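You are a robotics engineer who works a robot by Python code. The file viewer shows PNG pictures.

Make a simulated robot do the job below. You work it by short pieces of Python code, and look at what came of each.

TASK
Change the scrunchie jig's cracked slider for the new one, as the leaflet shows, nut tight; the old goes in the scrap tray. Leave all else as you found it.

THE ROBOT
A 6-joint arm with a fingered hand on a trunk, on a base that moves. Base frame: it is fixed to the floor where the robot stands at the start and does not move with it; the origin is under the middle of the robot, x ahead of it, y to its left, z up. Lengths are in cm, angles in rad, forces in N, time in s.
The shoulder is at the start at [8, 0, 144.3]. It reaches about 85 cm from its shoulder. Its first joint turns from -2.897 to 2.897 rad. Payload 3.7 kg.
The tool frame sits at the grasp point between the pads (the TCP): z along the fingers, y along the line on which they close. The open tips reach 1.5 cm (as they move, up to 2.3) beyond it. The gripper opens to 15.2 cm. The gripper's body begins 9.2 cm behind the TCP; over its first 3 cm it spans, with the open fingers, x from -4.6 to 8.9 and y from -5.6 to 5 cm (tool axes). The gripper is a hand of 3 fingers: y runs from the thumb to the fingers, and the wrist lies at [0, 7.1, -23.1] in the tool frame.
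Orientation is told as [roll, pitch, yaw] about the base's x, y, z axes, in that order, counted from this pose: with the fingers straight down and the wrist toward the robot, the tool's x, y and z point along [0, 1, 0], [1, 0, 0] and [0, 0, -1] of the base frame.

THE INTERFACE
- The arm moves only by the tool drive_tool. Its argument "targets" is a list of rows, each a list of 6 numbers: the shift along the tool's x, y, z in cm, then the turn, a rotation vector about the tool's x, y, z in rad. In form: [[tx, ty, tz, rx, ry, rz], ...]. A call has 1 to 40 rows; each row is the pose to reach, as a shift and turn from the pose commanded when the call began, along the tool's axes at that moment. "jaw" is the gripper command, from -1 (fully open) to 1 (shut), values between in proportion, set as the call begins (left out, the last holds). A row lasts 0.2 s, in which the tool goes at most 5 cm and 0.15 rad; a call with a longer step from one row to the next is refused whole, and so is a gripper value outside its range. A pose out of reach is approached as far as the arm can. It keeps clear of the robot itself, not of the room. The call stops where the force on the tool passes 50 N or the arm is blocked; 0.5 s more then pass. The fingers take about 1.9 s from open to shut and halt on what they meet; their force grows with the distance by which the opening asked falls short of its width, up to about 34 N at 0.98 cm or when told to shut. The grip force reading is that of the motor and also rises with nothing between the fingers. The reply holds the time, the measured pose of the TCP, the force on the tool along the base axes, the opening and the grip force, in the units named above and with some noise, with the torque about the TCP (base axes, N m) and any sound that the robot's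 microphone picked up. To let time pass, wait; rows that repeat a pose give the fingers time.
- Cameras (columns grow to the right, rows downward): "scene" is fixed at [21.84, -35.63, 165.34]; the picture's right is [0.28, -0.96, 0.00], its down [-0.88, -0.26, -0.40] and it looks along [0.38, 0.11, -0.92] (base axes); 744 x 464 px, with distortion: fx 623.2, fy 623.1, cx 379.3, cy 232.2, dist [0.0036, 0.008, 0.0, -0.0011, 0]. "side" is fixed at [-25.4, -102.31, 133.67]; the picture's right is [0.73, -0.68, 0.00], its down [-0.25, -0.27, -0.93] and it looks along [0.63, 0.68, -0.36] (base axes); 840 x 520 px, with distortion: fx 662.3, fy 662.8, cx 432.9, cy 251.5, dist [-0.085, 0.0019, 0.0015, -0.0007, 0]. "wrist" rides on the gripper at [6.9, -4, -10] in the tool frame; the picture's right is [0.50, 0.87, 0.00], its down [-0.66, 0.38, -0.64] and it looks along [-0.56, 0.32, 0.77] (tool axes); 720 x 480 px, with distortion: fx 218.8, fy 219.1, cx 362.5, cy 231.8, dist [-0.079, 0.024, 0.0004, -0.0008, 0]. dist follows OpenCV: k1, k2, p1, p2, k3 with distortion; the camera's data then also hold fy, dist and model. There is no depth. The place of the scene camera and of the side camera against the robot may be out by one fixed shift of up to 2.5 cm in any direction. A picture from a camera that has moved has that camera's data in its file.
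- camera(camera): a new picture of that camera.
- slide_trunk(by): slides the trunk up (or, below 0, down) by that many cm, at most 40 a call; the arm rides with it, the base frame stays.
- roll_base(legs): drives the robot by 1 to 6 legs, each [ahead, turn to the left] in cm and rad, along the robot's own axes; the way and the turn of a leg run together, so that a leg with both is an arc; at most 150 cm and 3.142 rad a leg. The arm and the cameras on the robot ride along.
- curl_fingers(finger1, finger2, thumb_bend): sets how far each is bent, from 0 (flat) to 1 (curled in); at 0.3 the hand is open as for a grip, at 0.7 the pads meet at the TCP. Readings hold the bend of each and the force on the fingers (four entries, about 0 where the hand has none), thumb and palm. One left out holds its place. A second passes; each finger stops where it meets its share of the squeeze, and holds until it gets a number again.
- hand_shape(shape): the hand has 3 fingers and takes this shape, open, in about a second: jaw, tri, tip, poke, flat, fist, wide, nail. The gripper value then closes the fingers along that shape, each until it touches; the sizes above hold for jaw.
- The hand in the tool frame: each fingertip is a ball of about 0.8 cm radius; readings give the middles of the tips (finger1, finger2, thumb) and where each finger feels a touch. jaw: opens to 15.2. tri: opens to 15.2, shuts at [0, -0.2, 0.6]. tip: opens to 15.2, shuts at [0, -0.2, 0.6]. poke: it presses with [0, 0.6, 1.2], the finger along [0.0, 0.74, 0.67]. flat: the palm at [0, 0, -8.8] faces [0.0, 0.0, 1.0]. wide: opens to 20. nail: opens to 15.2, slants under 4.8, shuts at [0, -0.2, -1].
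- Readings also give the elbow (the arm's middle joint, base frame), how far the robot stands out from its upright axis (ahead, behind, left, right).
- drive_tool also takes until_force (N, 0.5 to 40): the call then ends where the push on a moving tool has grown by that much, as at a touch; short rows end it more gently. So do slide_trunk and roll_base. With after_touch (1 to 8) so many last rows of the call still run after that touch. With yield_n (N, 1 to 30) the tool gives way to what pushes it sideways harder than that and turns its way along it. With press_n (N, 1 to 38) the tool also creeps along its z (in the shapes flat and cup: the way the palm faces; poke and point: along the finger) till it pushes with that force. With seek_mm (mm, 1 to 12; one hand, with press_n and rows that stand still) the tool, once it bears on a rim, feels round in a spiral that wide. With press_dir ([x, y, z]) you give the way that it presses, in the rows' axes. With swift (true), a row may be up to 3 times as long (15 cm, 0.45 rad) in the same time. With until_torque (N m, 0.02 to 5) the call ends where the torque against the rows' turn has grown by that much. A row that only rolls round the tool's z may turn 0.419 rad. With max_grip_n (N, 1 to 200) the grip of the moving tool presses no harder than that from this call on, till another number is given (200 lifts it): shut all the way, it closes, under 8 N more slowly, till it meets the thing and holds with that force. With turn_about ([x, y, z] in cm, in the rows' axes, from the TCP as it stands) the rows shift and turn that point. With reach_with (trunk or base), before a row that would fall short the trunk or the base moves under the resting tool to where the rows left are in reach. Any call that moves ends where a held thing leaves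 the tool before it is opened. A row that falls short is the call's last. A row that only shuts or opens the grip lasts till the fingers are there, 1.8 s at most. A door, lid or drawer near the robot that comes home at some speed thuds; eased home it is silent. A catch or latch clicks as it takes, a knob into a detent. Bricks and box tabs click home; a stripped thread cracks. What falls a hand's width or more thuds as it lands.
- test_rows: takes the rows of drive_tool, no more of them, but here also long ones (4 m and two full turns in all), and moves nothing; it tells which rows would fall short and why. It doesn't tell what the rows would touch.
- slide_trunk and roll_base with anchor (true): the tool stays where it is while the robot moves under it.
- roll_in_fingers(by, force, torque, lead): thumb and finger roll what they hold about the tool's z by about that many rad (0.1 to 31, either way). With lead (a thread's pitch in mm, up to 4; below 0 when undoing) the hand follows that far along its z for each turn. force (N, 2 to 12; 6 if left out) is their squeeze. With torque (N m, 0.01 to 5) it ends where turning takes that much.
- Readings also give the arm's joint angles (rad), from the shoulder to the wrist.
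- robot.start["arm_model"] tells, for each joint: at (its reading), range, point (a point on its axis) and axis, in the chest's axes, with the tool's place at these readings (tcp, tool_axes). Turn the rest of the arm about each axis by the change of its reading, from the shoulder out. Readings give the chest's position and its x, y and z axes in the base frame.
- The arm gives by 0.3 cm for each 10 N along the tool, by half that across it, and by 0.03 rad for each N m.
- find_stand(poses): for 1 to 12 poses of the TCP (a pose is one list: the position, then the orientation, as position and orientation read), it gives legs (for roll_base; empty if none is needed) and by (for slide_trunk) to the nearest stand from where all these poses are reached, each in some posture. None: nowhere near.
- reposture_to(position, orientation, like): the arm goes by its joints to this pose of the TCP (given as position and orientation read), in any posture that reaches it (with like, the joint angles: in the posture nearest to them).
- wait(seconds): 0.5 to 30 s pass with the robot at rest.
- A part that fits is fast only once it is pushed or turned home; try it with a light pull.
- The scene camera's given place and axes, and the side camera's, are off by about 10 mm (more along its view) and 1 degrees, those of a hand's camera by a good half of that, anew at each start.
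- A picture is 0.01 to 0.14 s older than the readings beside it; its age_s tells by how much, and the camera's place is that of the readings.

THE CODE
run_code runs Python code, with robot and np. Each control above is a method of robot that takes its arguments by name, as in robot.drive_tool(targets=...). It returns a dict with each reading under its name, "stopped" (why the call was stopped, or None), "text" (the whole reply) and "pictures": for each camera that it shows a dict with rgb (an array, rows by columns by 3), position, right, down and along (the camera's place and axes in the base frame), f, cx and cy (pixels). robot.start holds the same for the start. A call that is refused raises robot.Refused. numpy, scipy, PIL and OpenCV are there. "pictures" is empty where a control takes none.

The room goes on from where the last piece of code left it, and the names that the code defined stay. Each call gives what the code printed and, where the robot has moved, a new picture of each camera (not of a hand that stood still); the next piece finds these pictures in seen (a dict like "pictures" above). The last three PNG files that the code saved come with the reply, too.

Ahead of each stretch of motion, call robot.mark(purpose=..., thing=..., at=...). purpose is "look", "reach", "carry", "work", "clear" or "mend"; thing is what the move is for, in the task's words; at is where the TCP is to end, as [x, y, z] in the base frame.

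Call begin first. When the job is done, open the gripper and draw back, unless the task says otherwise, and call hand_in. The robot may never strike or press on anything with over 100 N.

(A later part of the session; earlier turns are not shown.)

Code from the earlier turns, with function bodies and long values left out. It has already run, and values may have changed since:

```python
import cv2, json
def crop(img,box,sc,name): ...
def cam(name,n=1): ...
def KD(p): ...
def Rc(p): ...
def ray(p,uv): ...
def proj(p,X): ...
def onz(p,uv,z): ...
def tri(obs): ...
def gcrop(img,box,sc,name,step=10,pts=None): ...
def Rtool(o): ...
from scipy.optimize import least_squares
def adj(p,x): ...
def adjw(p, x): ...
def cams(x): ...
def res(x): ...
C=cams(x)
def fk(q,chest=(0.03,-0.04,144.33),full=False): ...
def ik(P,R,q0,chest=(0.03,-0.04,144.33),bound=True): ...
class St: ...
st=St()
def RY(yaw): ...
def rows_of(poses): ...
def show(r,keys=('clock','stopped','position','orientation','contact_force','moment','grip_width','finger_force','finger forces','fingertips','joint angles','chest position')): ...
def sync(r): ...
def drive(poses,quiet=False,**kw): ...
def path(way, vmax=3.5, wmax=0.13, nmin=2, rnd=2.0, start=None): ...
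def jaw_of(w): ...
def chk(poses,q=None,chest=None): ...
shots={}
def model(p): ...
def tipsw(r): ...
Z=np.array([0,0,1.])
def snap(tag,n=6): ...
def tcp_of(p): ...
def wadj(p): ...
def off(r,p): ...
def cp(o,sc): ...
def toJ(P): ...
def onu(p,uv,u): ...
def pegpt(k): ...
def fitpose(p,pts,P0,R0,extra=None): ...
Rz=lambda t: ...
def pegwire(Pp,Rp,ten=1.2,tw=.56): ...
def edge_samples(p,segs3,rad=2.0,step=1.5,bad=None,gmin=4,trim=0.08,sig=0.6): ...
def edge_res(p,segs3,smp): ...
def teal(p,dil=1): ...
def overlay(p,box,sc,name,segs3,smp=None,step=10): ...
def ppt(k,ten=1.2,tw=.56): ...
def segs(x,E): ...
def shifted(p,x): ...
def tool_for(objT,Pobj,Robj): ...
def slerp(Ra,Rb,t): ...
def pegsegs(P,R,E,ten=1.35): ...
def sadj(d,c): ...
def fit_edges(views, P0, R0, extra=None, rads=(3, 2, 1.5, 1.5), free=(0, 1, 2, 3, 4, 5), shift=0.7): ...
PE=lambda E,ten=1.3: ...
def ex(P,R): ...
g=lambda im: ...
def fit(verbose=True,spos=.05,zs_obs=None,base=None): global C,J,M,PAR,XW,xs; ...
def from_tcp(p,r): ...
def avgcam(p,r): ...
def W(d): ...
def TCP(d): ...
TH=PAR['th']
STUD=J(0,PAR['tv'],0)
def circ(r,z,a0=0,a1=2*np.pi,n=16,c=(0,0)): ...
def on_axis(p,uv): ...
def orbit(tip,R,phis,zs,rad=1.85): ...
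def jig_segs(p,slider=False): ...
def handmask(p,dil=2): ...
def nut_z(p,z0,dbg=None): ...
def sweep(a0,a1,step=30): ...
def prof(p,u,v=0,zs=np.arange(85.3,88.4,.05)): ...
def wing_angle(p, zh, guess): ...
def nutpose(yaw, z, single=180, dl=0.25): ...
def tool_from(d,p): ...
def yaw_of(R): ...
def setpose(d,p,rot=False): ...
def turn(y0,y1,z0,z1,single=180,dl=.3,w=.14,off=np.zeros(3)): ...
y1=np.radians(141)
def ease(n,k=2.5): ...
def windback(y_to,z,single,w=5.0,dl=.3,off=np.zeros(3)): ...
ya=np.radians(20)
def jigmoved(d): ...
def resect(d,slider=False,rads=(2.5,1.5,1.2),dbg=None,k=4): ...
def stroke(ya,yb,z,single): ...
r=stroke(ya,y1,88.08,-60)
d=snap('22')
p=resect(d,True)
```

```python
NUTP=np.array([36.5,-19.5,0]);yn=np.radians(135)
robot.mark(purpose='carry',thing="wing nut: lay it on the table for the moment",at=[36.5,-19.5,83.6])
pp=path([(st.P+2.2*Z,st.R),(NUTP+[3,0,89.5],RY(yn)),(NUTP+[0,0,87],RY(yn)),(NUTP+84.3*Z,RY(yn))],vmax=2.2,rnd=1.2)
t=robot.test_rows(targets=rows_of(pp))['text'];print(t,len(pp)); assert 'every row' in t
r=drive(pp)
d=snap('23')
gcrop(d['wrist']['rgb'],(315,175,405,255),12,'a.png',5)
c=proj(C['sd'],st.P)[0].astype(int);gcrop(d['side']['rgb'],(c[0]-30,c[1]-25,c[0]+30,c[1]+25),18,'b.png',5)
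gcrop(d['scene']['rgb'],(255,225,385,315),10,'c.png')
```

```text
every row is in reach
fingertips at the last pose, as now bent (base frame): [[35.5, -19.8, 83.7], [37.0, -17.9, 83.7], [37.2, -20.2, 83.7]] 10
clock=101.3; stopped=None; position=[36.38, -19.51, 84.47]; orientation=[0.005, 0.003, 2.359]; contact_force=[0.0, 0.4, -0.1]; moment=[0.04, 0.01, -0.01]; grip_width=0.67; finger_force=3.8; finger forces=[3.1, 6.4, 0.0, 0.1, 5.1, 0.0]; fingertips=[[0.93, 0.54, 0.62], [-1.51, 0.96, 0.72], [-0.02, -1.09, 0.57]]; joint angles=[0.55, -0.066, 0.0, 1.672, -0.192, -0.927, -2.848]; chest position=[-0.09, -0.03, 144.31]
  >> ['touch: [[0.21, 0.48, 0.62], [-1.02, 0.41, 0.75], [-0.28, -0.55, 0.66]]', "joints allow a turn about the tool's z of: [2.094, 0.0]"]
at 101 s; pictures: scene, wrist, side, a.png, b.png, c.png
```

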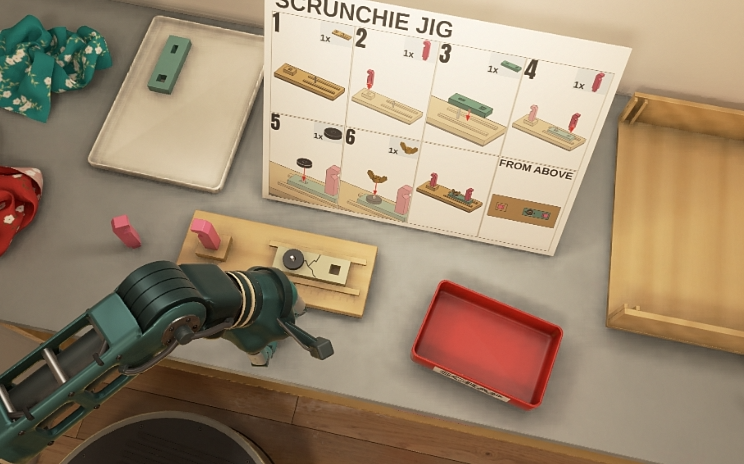

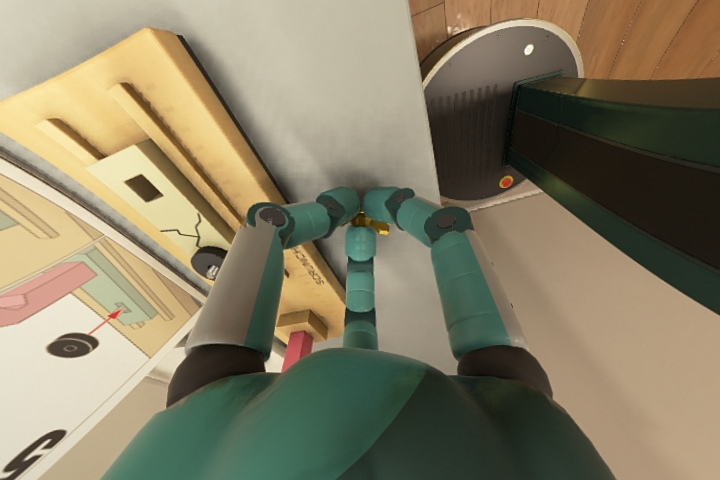

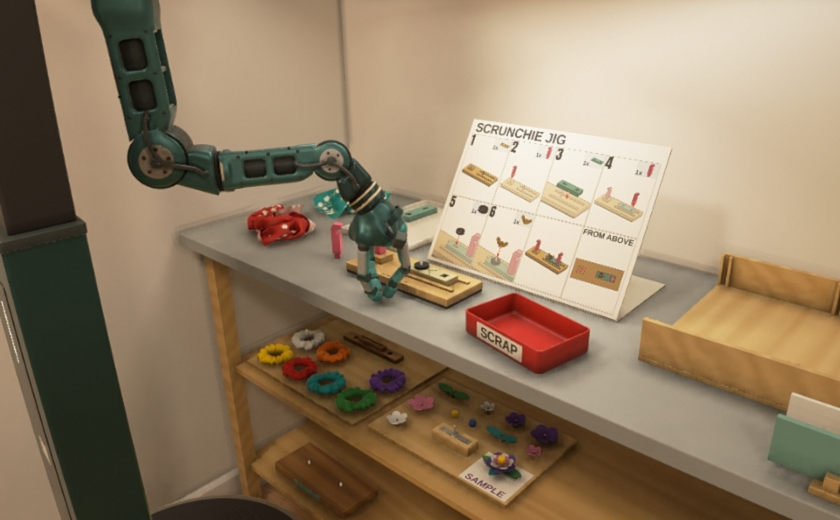

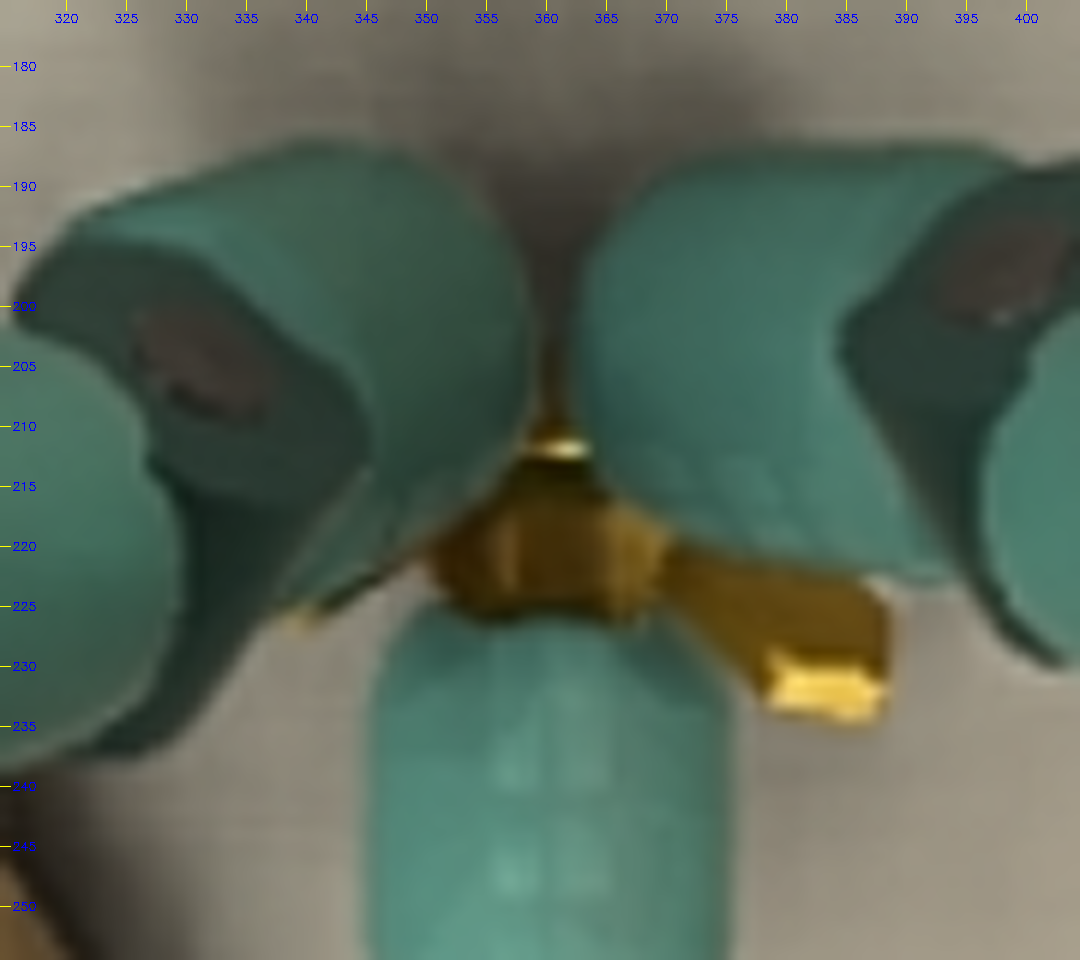

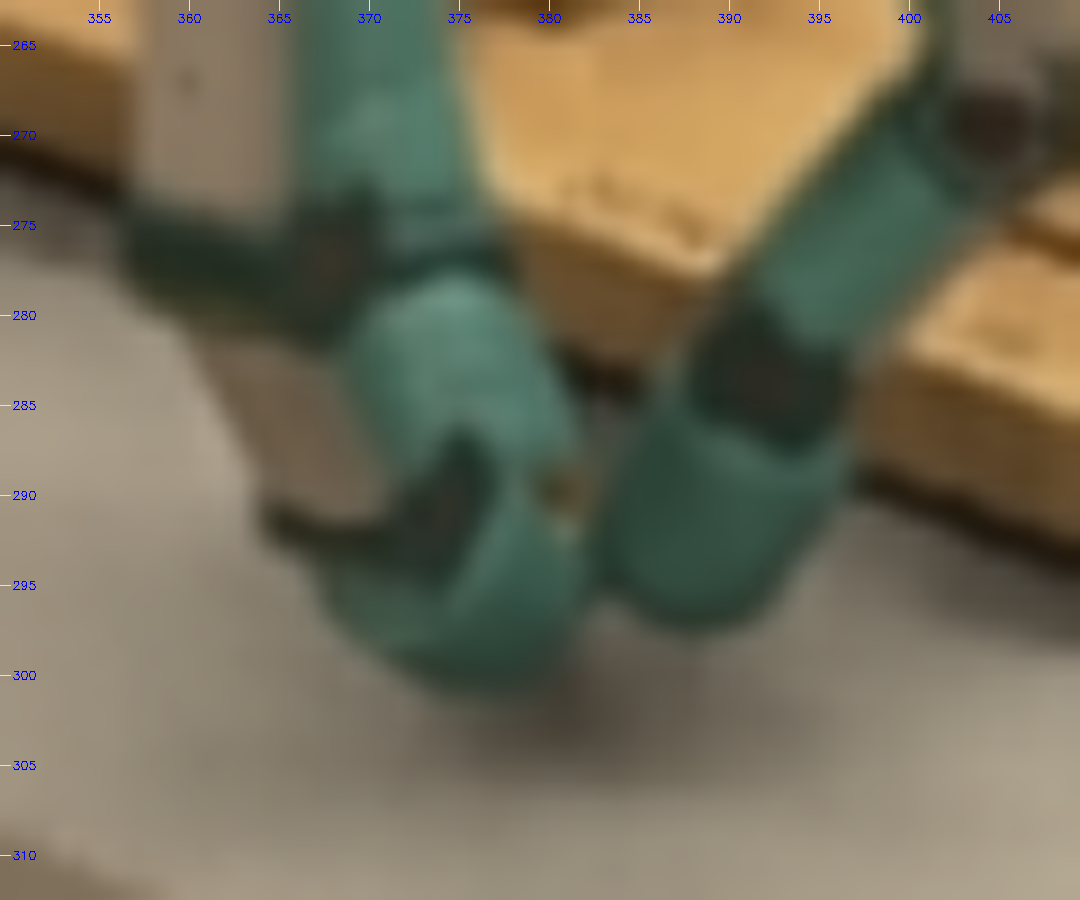

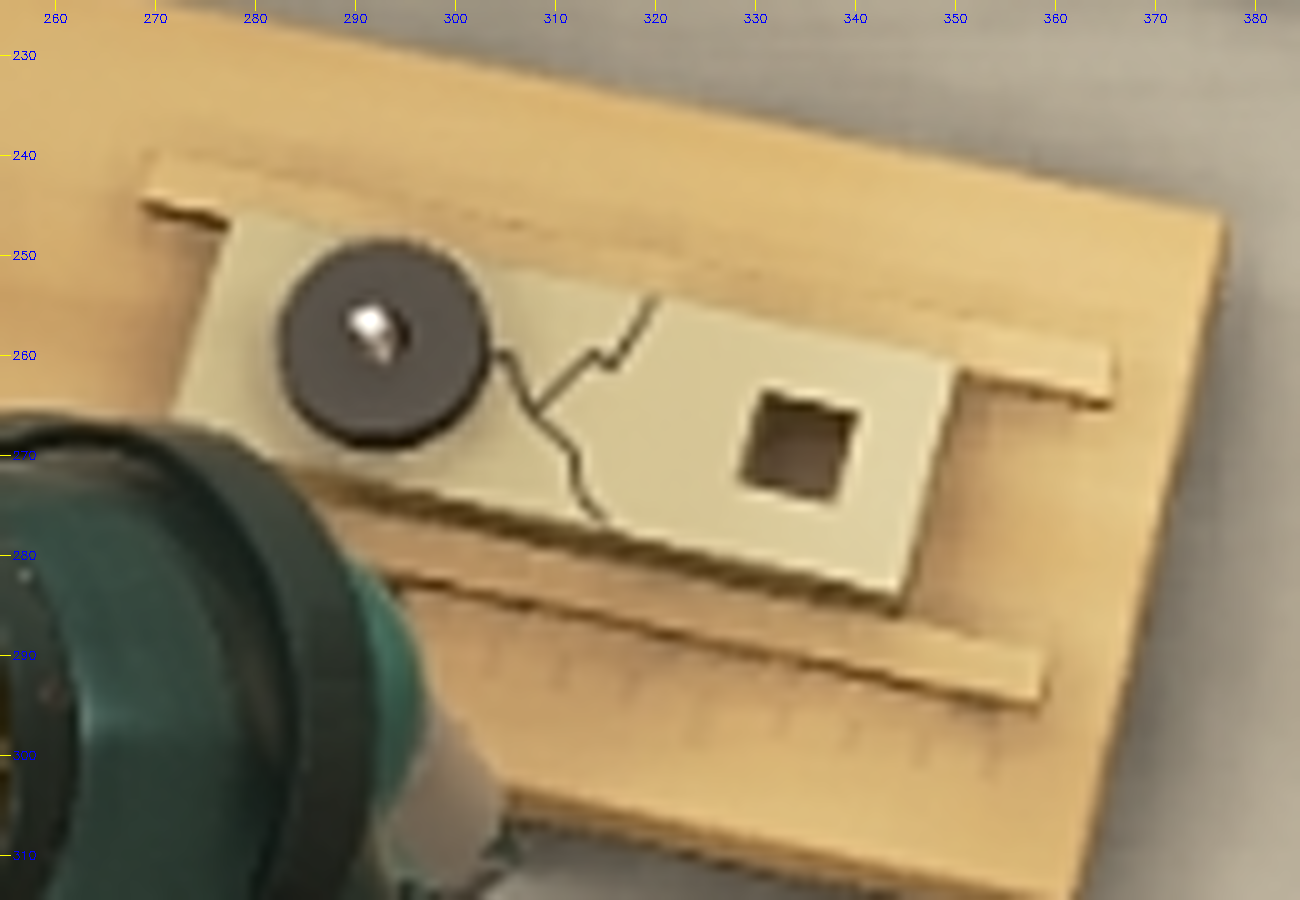

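```python
P0=st.P.copy()
r=drive([(P0-z*Z,st.R) for z in np.r_[.2,.4,np.arange(.52,1.3,.11)]],until_force=3)
print('touch z',r['position'])
robot.mark(purpose='clear',thing="wing nut",at=(st.P+5*Z).round(2).tolist())
assert r['stopped']
r=drive([(st.P+.1*Z,st.R)]*4,jaw=jaw_of(5))
d=snap('24');print(TCP(d)[0])
gcrop(d['wrist']['rgb'],(315,175,405,255),12,'a.png',5)
c=proj(C['sd'],st.P)[0].astype(int);gcrop(d['side']['rgb'],(c[0]-30,c[1]-25,c[0]+30,c[1]+25),18,'b.png',5)
```

```text
clock=103.4; stopped=stopped in row 8: the force on the tool changed by as much as was asked; the commanded pose now lies on the row's line, as far along as the tool got; position=[36.57, -19.47, 83.71]; orientation=[0.003, 0.003, 2.359]; contact_force=[0.5, -0.6, 0.6]; moment=[0.0, -0.02, 0.01]; grip_width=0.72; finger_force=5.2; finger forces=[3.5, 8.8, 0.1, 0.0, 6.6, 0.1]; fingertips=[[0.93, 0.54, 0.62], [-1.51, 0.96, 0.72], [0.02, -1.02, 0.62]]; joint angles=[0.548, -0.061, 0.0, 1.639, -0.197, -0.901, -2.84]; chest position=[-0.09, -0.02, 144.31]
  >> ['touch: [[0.21, 0.54, 0.61], [-1.06, 0.51, 0.81], [-0.35, -0.62, 0.62]]', "joints allow a turn about the tool's z of: [2.094, 0.0]", "stopped in row 8: the force on the tool changed by as much as was asked; the commanded pose now lies on the row's line, as far along as the tool got"]
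touch z [36.57, -19.47, 83.71]
clock=104.7; stopped=None; position=[36.56, -19.46, 83.84]; orientation=[0.005, 0.003, 2.359]; contact_force=[0.4, 0.8, -0.7]; moment=[0.02, -0.01, 0.0]; grip_width=5.04; finger_force=0.1; finger forces=[0.1, 0.0, 0.0, 0.0, 0.0, 0.0]; fingertips=[[2.69, 1.59, 0.66], [-2.95, 1.63, 0.6], [-0.03, -3.28, 0.61]]; joint angles=[0.548, -0.063, 0.0, 1.642, -0.199, -0.904, -2.84]; chest position=[-0.07, -0.02, 144.31]
  >> ['mean force: [-0.01, -0.13, -0.13]', "joints allow a turn about the tool's z of: [2.094, 0.0]"]
[ 36.52  -19.481  83.774]
at 105 s; pictures: scene, wrist, side, a.png, b.png
```

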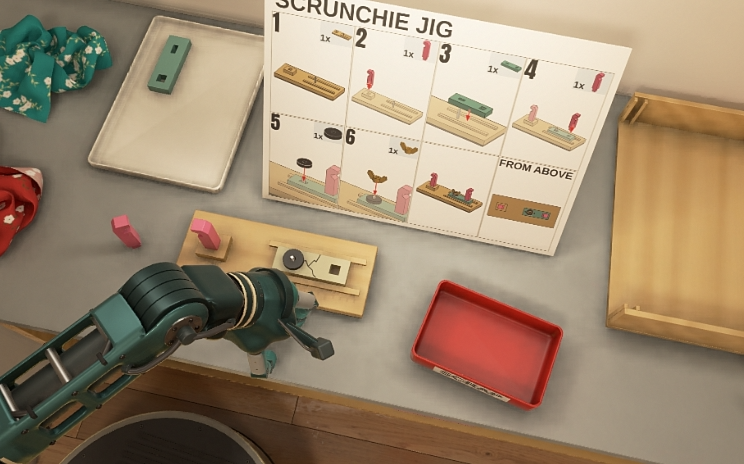

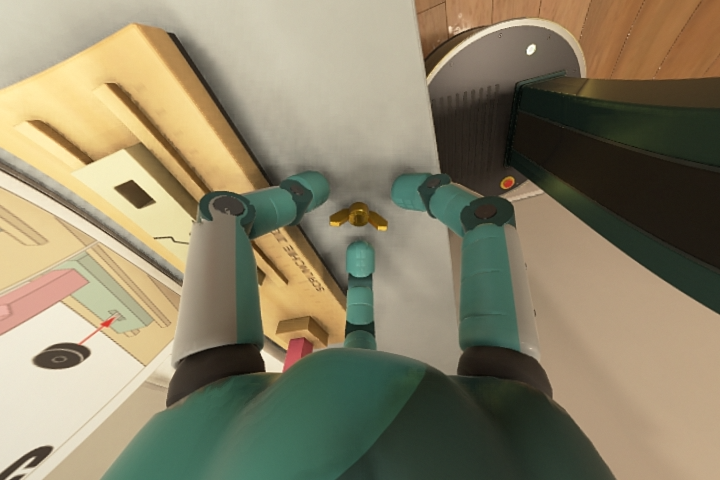

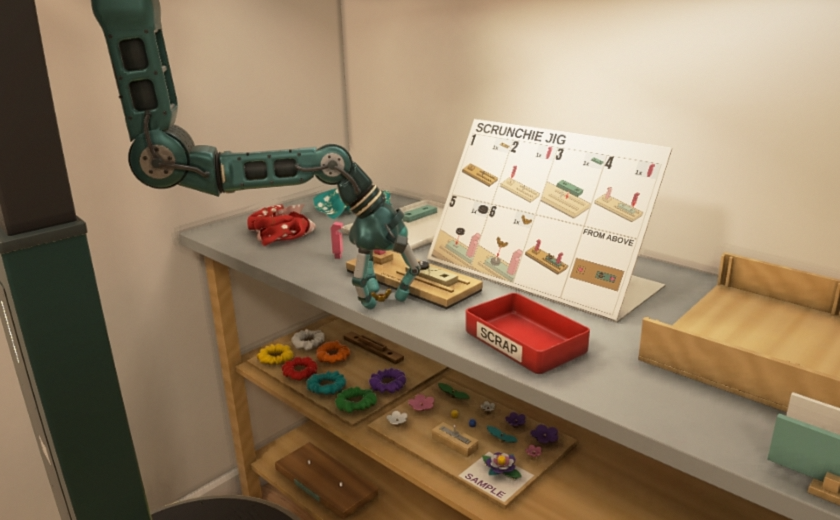

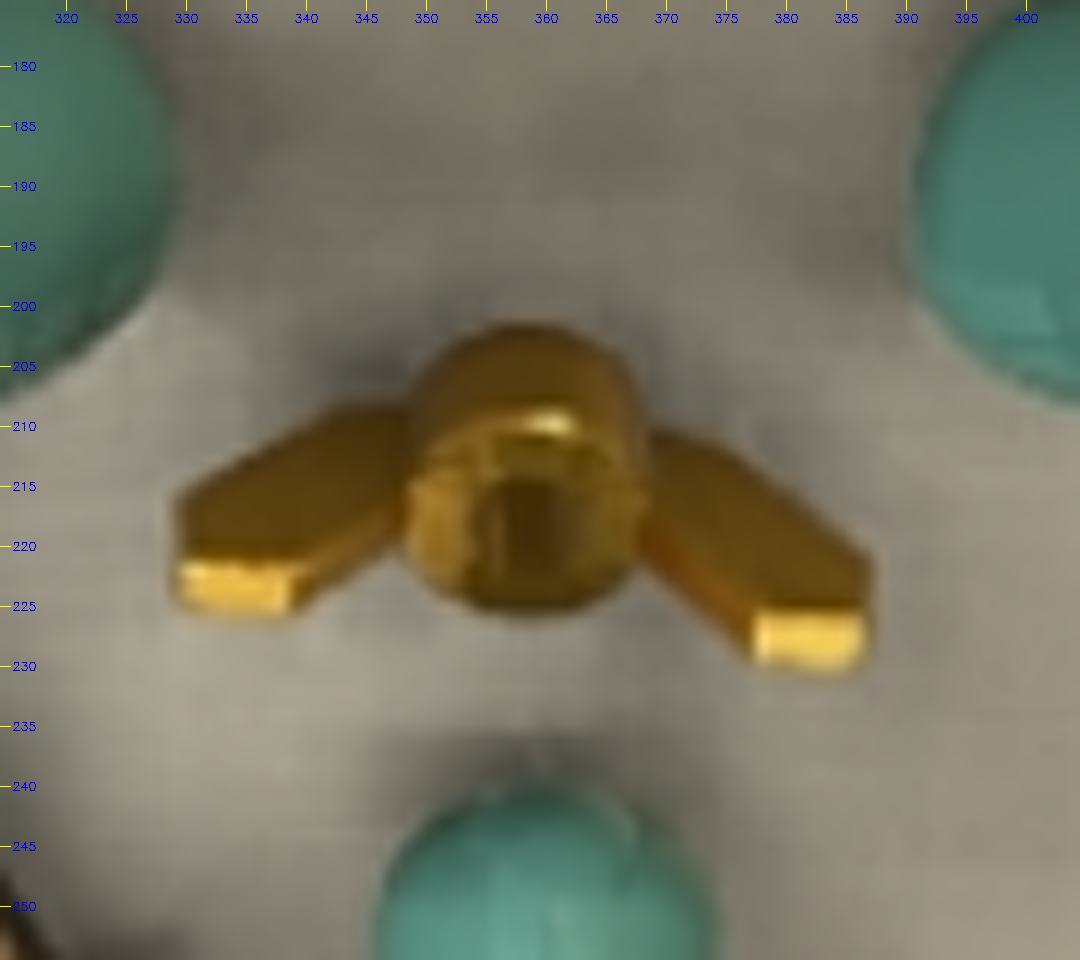

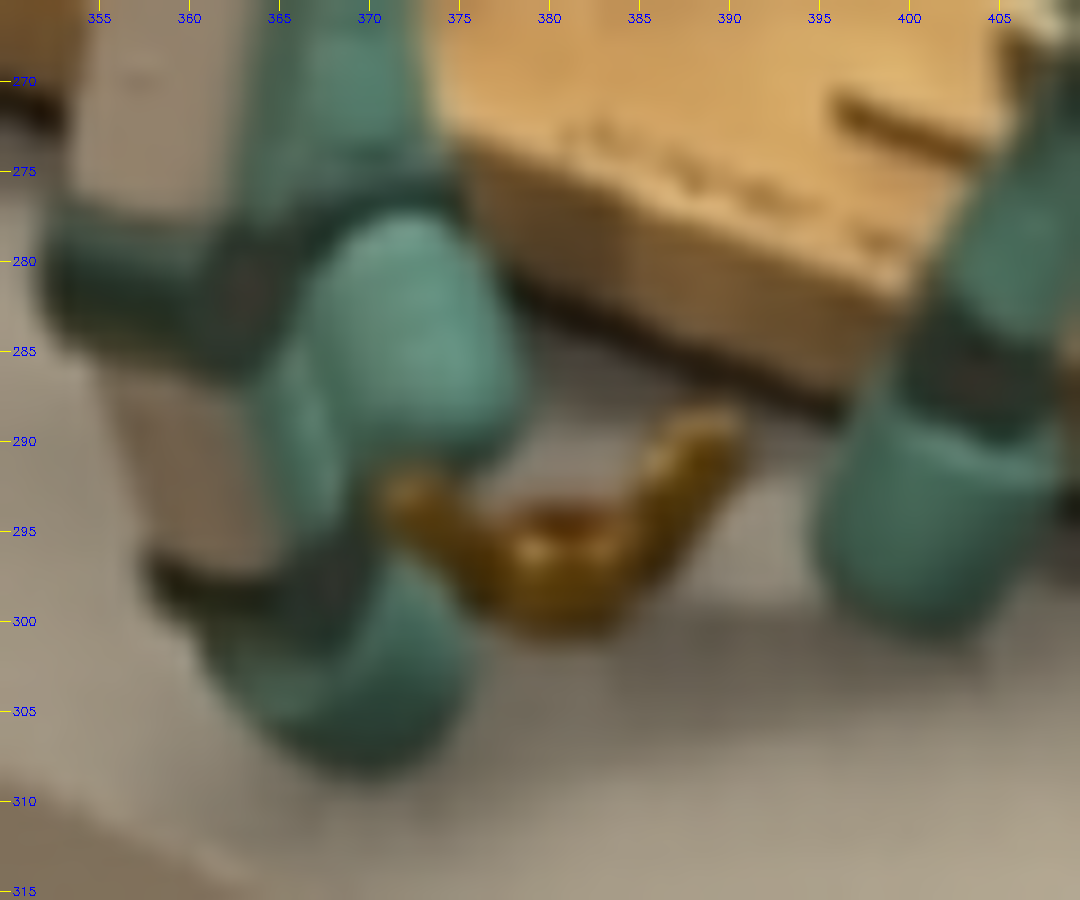

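```python
w=W(d);a=cp((315,175),12)
NUT=onz(w,a(527,523),83.2);e1=onz(w,a(235,587),83.95);e2=onz(w,a(810,637),83.95);NUTA=np.arctan2(*(e2-e1)[[1,0]]);print(NUT,(e1+e2)/2,np.degrees(NUTA))
WSH=onz(C['sc'],cp((255,225),10)(385,340),86.12);print('washer',toJ(WSH))
yw=TH+np.pi/2
Pw=np.r_[WSH[:2],87.6]
robot.mark(purpose='reach',thing="washer",at=(Pw-.6*Z).round(2).tolist())
pp=path([(st.P+[0,0,3.5],st.R),(st.P+[3,0,6],slerp(st.R,RY(yw),.4)),(Pw+[-.5,0,2.2],RY(yw)),(Pw,RY(yw))],vmax=2.2,rnd=1.2)
r=drive(pp,jaw=jaw_of(4.4))
d=snap('25');p=resect(d,True,dbg='b.png');setpose(d,p)
def washer_fit(p,P0,dbg=None,free=(0,1),R0=np.eye(3),extra=None,hole=True):
    a0=np.arctan2(*(np.array(p['position'])-P0)[[1,0]])
    sg=circ(1.39,0,a0+1.4,a0+2*np.pi-1.4,20)+circ(1.39,-.6,a0-1.2,a0+1.2,10)+circ(1.39,0,a0-1.2,a0+1.2,10)
    P,R,ps,sg,sm=fit_edges([(p,sg,teal(p),.4,False)],P0,R0,extra,rads=(3,2,1.2),free=free)
    if dbg:
        c=proj(p,P)[0].astype(int);overlay(p,(c[0]-45,c[1]-40,c[0]+45,c[1]+40),12,dbg,sg[0],sm[0],5)
    return P,R
Pws,_=washer_fit(p,WSH,'a.png');print(toJ(Pws))
```

```text
[ 36.776 -19.242  83.2  ] [ 36.784 -19.224  83.95 ] 159.6157818030712
washer [ 0.037 -2.562 86.12 ]
clock=107.4; stopped=None; position=[46.05, -19.58, 87.38]; orientation=[-0.003, 0.004, 1.661]; contact_force=[-0.4, 0.6, -0.7]; moment=[-0.05, -0.01, 0.0]; grip_width=4.31; finger_force=0.2; finger forces=[0.1, 0.0, 0.1, 0.0, 0.0, 0.0]; fingertips=[[2.54, 1.51, 0.58], [-2.6, 1.44, 0.64], [-0.08, -3.02, 0.53]]; joint angles=[0.321, 0.288, 0.0, 1.339, -0.649, -1.351, -1.925]; chest position=[-0.06, -0.03, 144.32]
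  >> ["joints allow a turn about the tool's z of: [5.061, -0.873]"]
resect [-0.021  0.02   0.105  0.002 -0.    -0.   ] 365 0.4
pose [-0.007 -2.682 87.492] [-0.004  0.002  1.662] was [ 0.037 -2.562 87.6  ] [0.    0.    1.662]
n [92] med 0.38 sd [0.006 0.006] shift []
[ 0.119 -2.522 86.12 ]
at 107 s; pictures: scene, wrist, side, b.png, a.png
```

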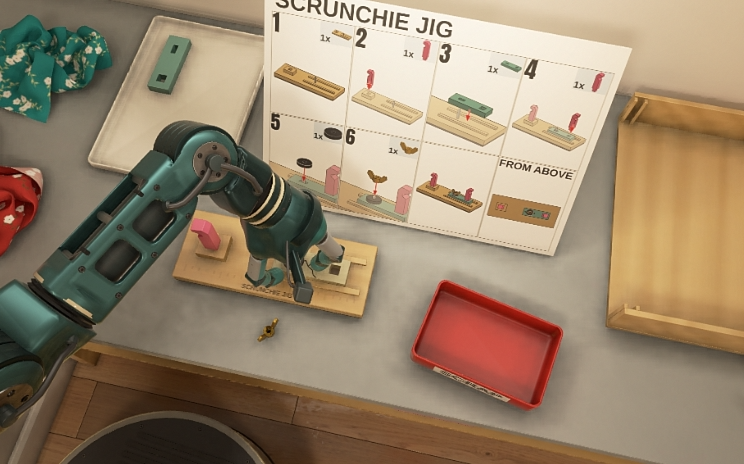

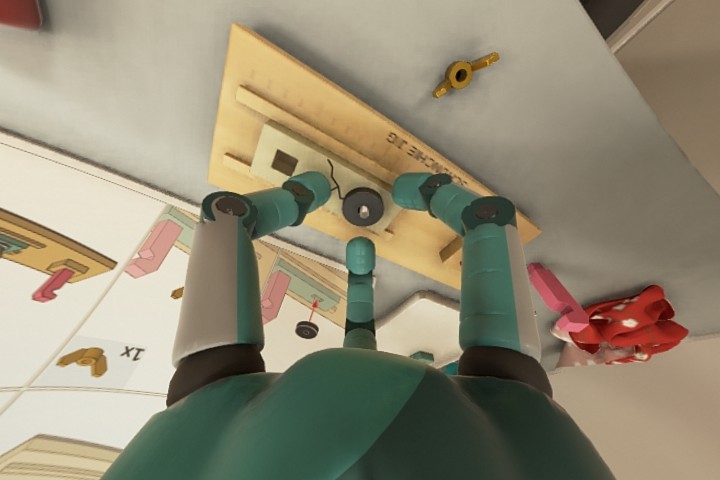

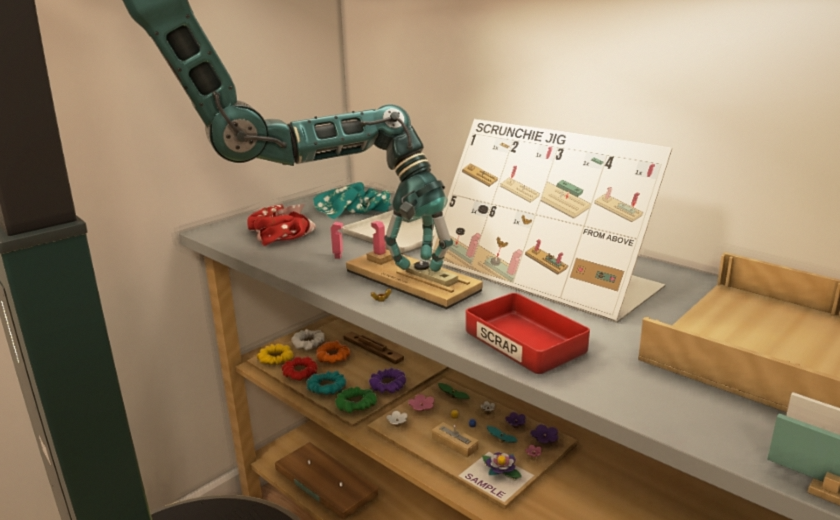

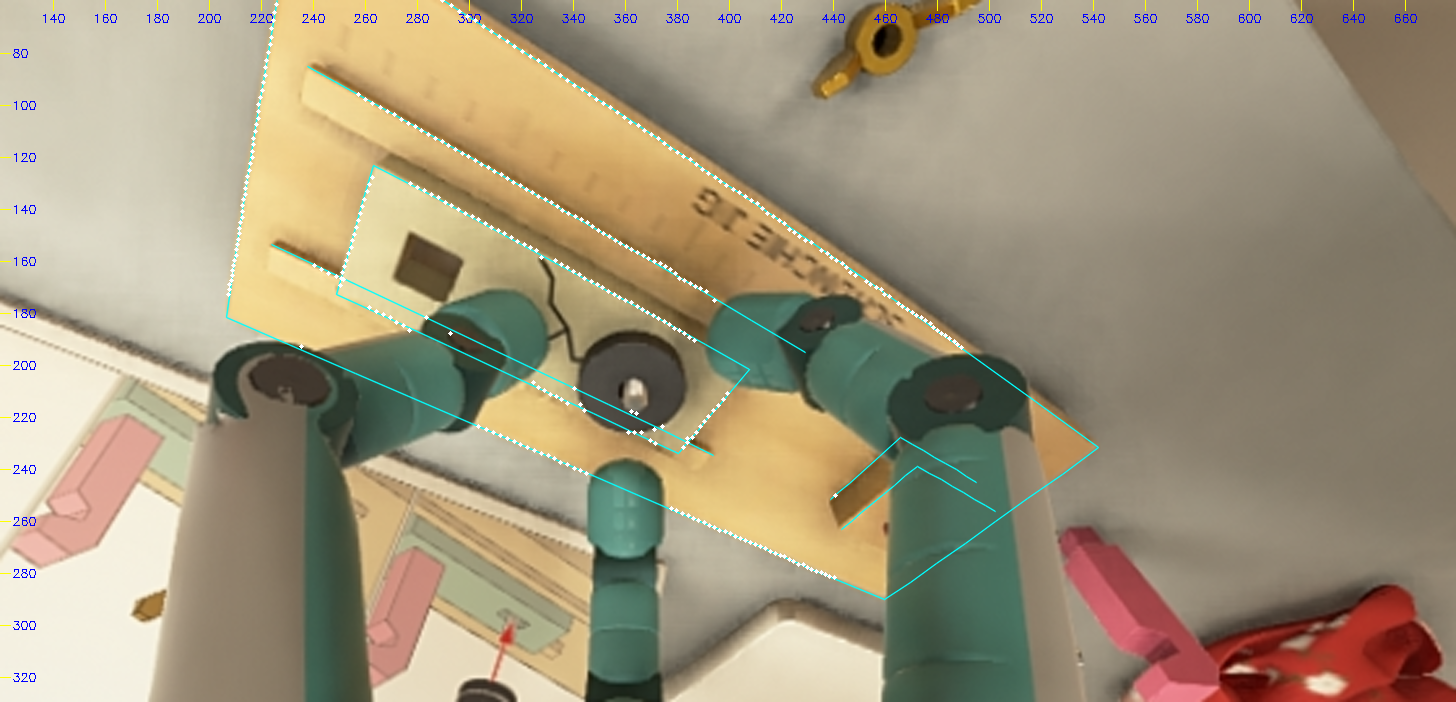

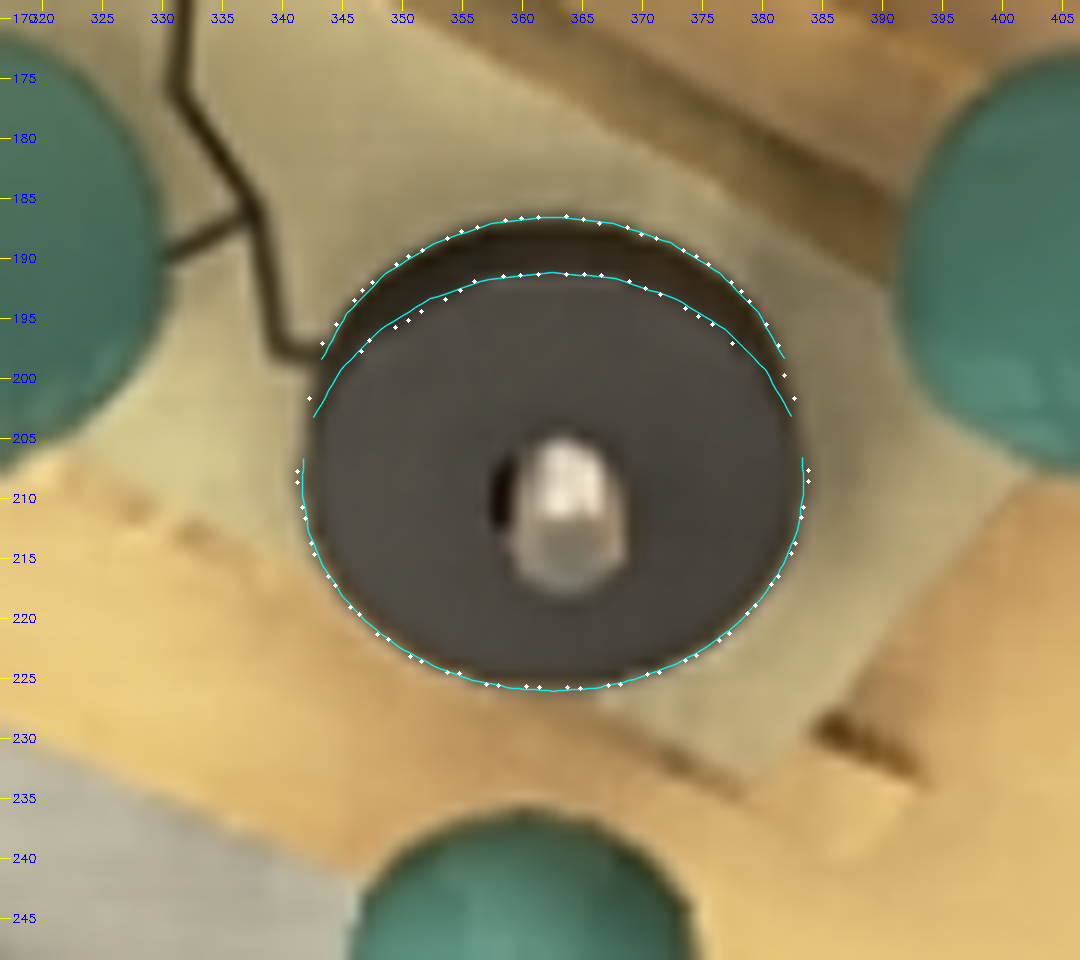

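```python
Pc=np.r_[(Pws[:2]+STUD[:2])/2,0]
r=drive([(Pc+z*Z,st.R) for z in (87.3,87.15,87.05,86.95,86.85,86.75,86.65)],until_force=2.5)
d=snap('26');p=resect(d,True);setpose(d,p)
r=drive([(st.P,st.R)],jaw=1,max_grip_n=6)
if r['finger_force']<4: r=drive([(st.P,st.R)]*3)
d=snap('27');gcrop(d['wrist']['rgb'],(315,170,410,250),12,'a.png',5)
```

```text
clock=108.8; stopped=stopped in row 5: the force on the tool changed by as much as was asked; the commanded pose now lies on the row's line, as far along as the tool got; position=[46.0, -19.26, 87.05]; orientation=[-0.005, 0.004, 1.662]; contact_force=[0.2, 0.7, -0.4]; moment=[0.0, 0.02, 0.0]; grip_width=4.51; finger_force=0.0; finger forces=[0.0, 0.1, 0.1, 0.0, 0.0, 0.0]; fingertips=[[2.54, 1.51, 0.58], [-2.6, 1.44, 0.64], [-0.08, -3.02, 0.53]]; joint angles=[0.316, 0.286, 0.0, 1.326, -0.653, -1.344, -1.913]; chest position=[-0.08, -0.03, 144.31]
  >> ["joints allow a turn about the tool's z of: [5.061, -0.873]", "stopped in row 5: the force on the tool changed by as much as was asked; the commanded pose now lies on the row's line, as far along as the tool got"]
resect [ 0.053  0.016  0.045  0.001 -0.001  0.   ] 378 0.42
pose [ 0.016 -2.443 87.146] [-0.005  0.003  1.663] was [-0.046 -2.361 87.05 ] [-0.005  0.004  1.662]
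clock=110.2; stopped=None; position=[46.02, -19.36, 87.15]; orientation=[-0.004, 0.003, 1.66]; contact_force=[0.5, -1.1, 0.6]; moment=[0.0, 0.01, -0.02]; grip_width=2.34; finger_force=6.8; finger forces=[1.8, 1.8, 0.0, 0.0, 2.3, 0.0]; fingertips=[[1.75, 0.96, 0.62], [-1.75, 0.96, 0.64], [-0.01, -1.9, 0.65]]; joint angles=[0.314, 0.286, 0.0, 1.33, -0.653, -1.347, -1.913]; chest position=[-0.08, -0.07, 144.31]
  >> ['mean force: [-0.31, -0.52, 0.49]', 'touch: [[1.07, 0.76, 0.91], [-1.08, 0.8, 0.94], [0.1, -1.3, 0.85]]', "joints allow a turn about the tool's z of: [5.061, -0.873]"]
at 110 s; pictures: scene, wrist, side, a.png
```

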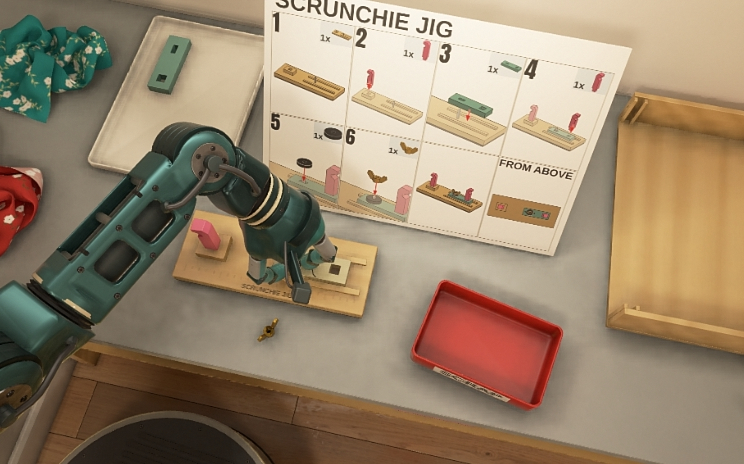

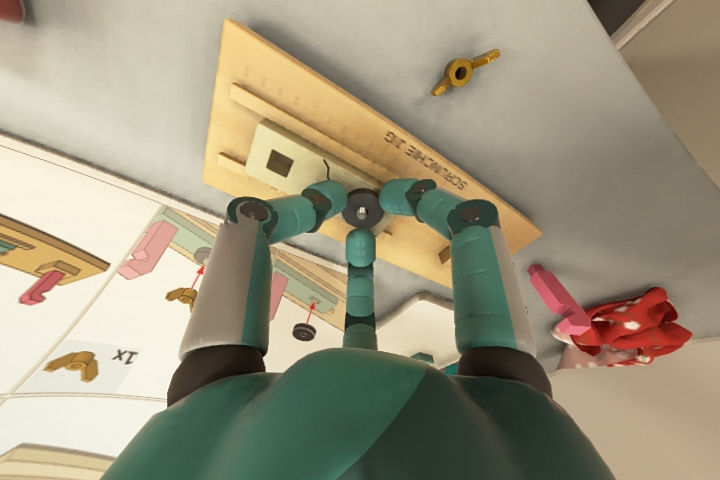

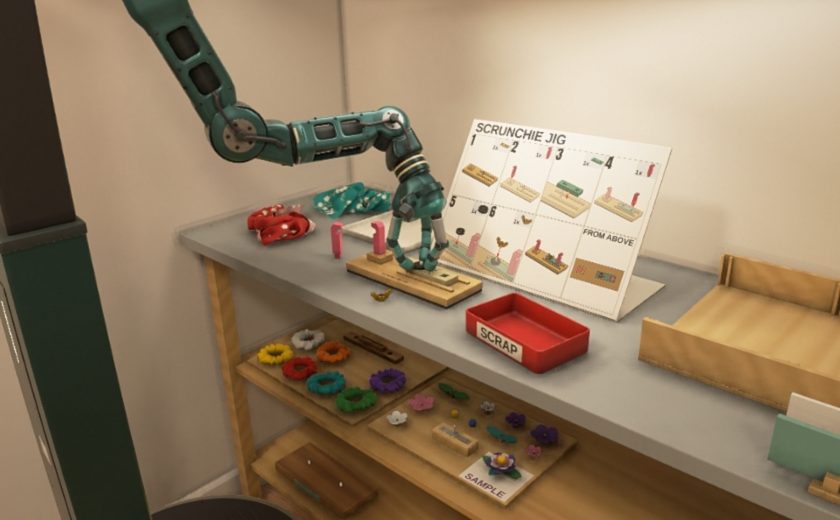

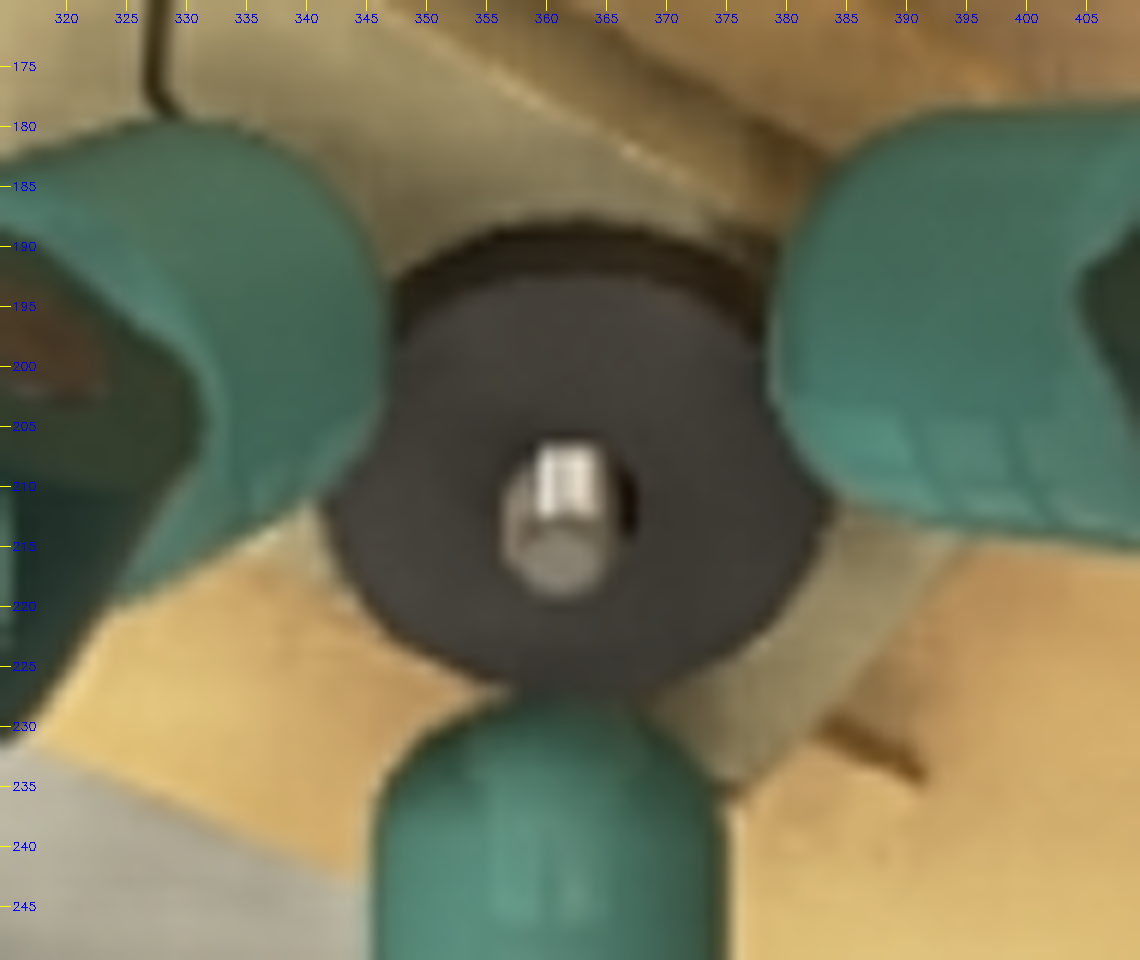

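```python
WP_=np.array([36.0,-12.0,0])
robot.mark(purpose='carry',thing="washer: lay it on the table for the moment",at=[36.0,-12.0,83.8])
P0=st.P.copy()
r=drive([(P0+z*Z,st.R) for z in (0,.1,.3,.6,1.0,1.5,1.9)])
d=snap('28');gcrop(d['wrist']['rgb'],(315,170,410,250),12,'a.png',5);gcrop(d['side']['rgb'],(390,225,460,285),16,'b.png',5)
```

```text
clock=112.0; stopped=stopped in row 7: the held thing left the tool; the commanded pose is now the measured one; position=[46.03, -19.42, 88.35]; orientation=[-0.004, 0.003, 1.66]; contact_force=[0.1, 0.1, -0.1]; moment=[-0.01, -0.02, 0.01]; grip_width=1.79; finger_force=3.7; finger forces=[0.0, 0.0, 0.0, 0.0, 0.0, 0.0]; fingertips=[[1.01, 0.62, 0.29], [-1.07, 0.58, 0.26], [-0.01, -1.29, 0.43]]; joint angles=[0.319, 0.281, 0.0, 1.382, -0.646, -1.382, -1.944]; chest position=[-0.06, -0.02, 144.31]
  >> ["joints allow a turn about the tool's z of: [1.571, -0.873]", 'stopped in row 7: the held thing left the tool; the commanded pose is now the measured one']
at 113 s; pictures: scene, wrist, side, a.png, b.png
```

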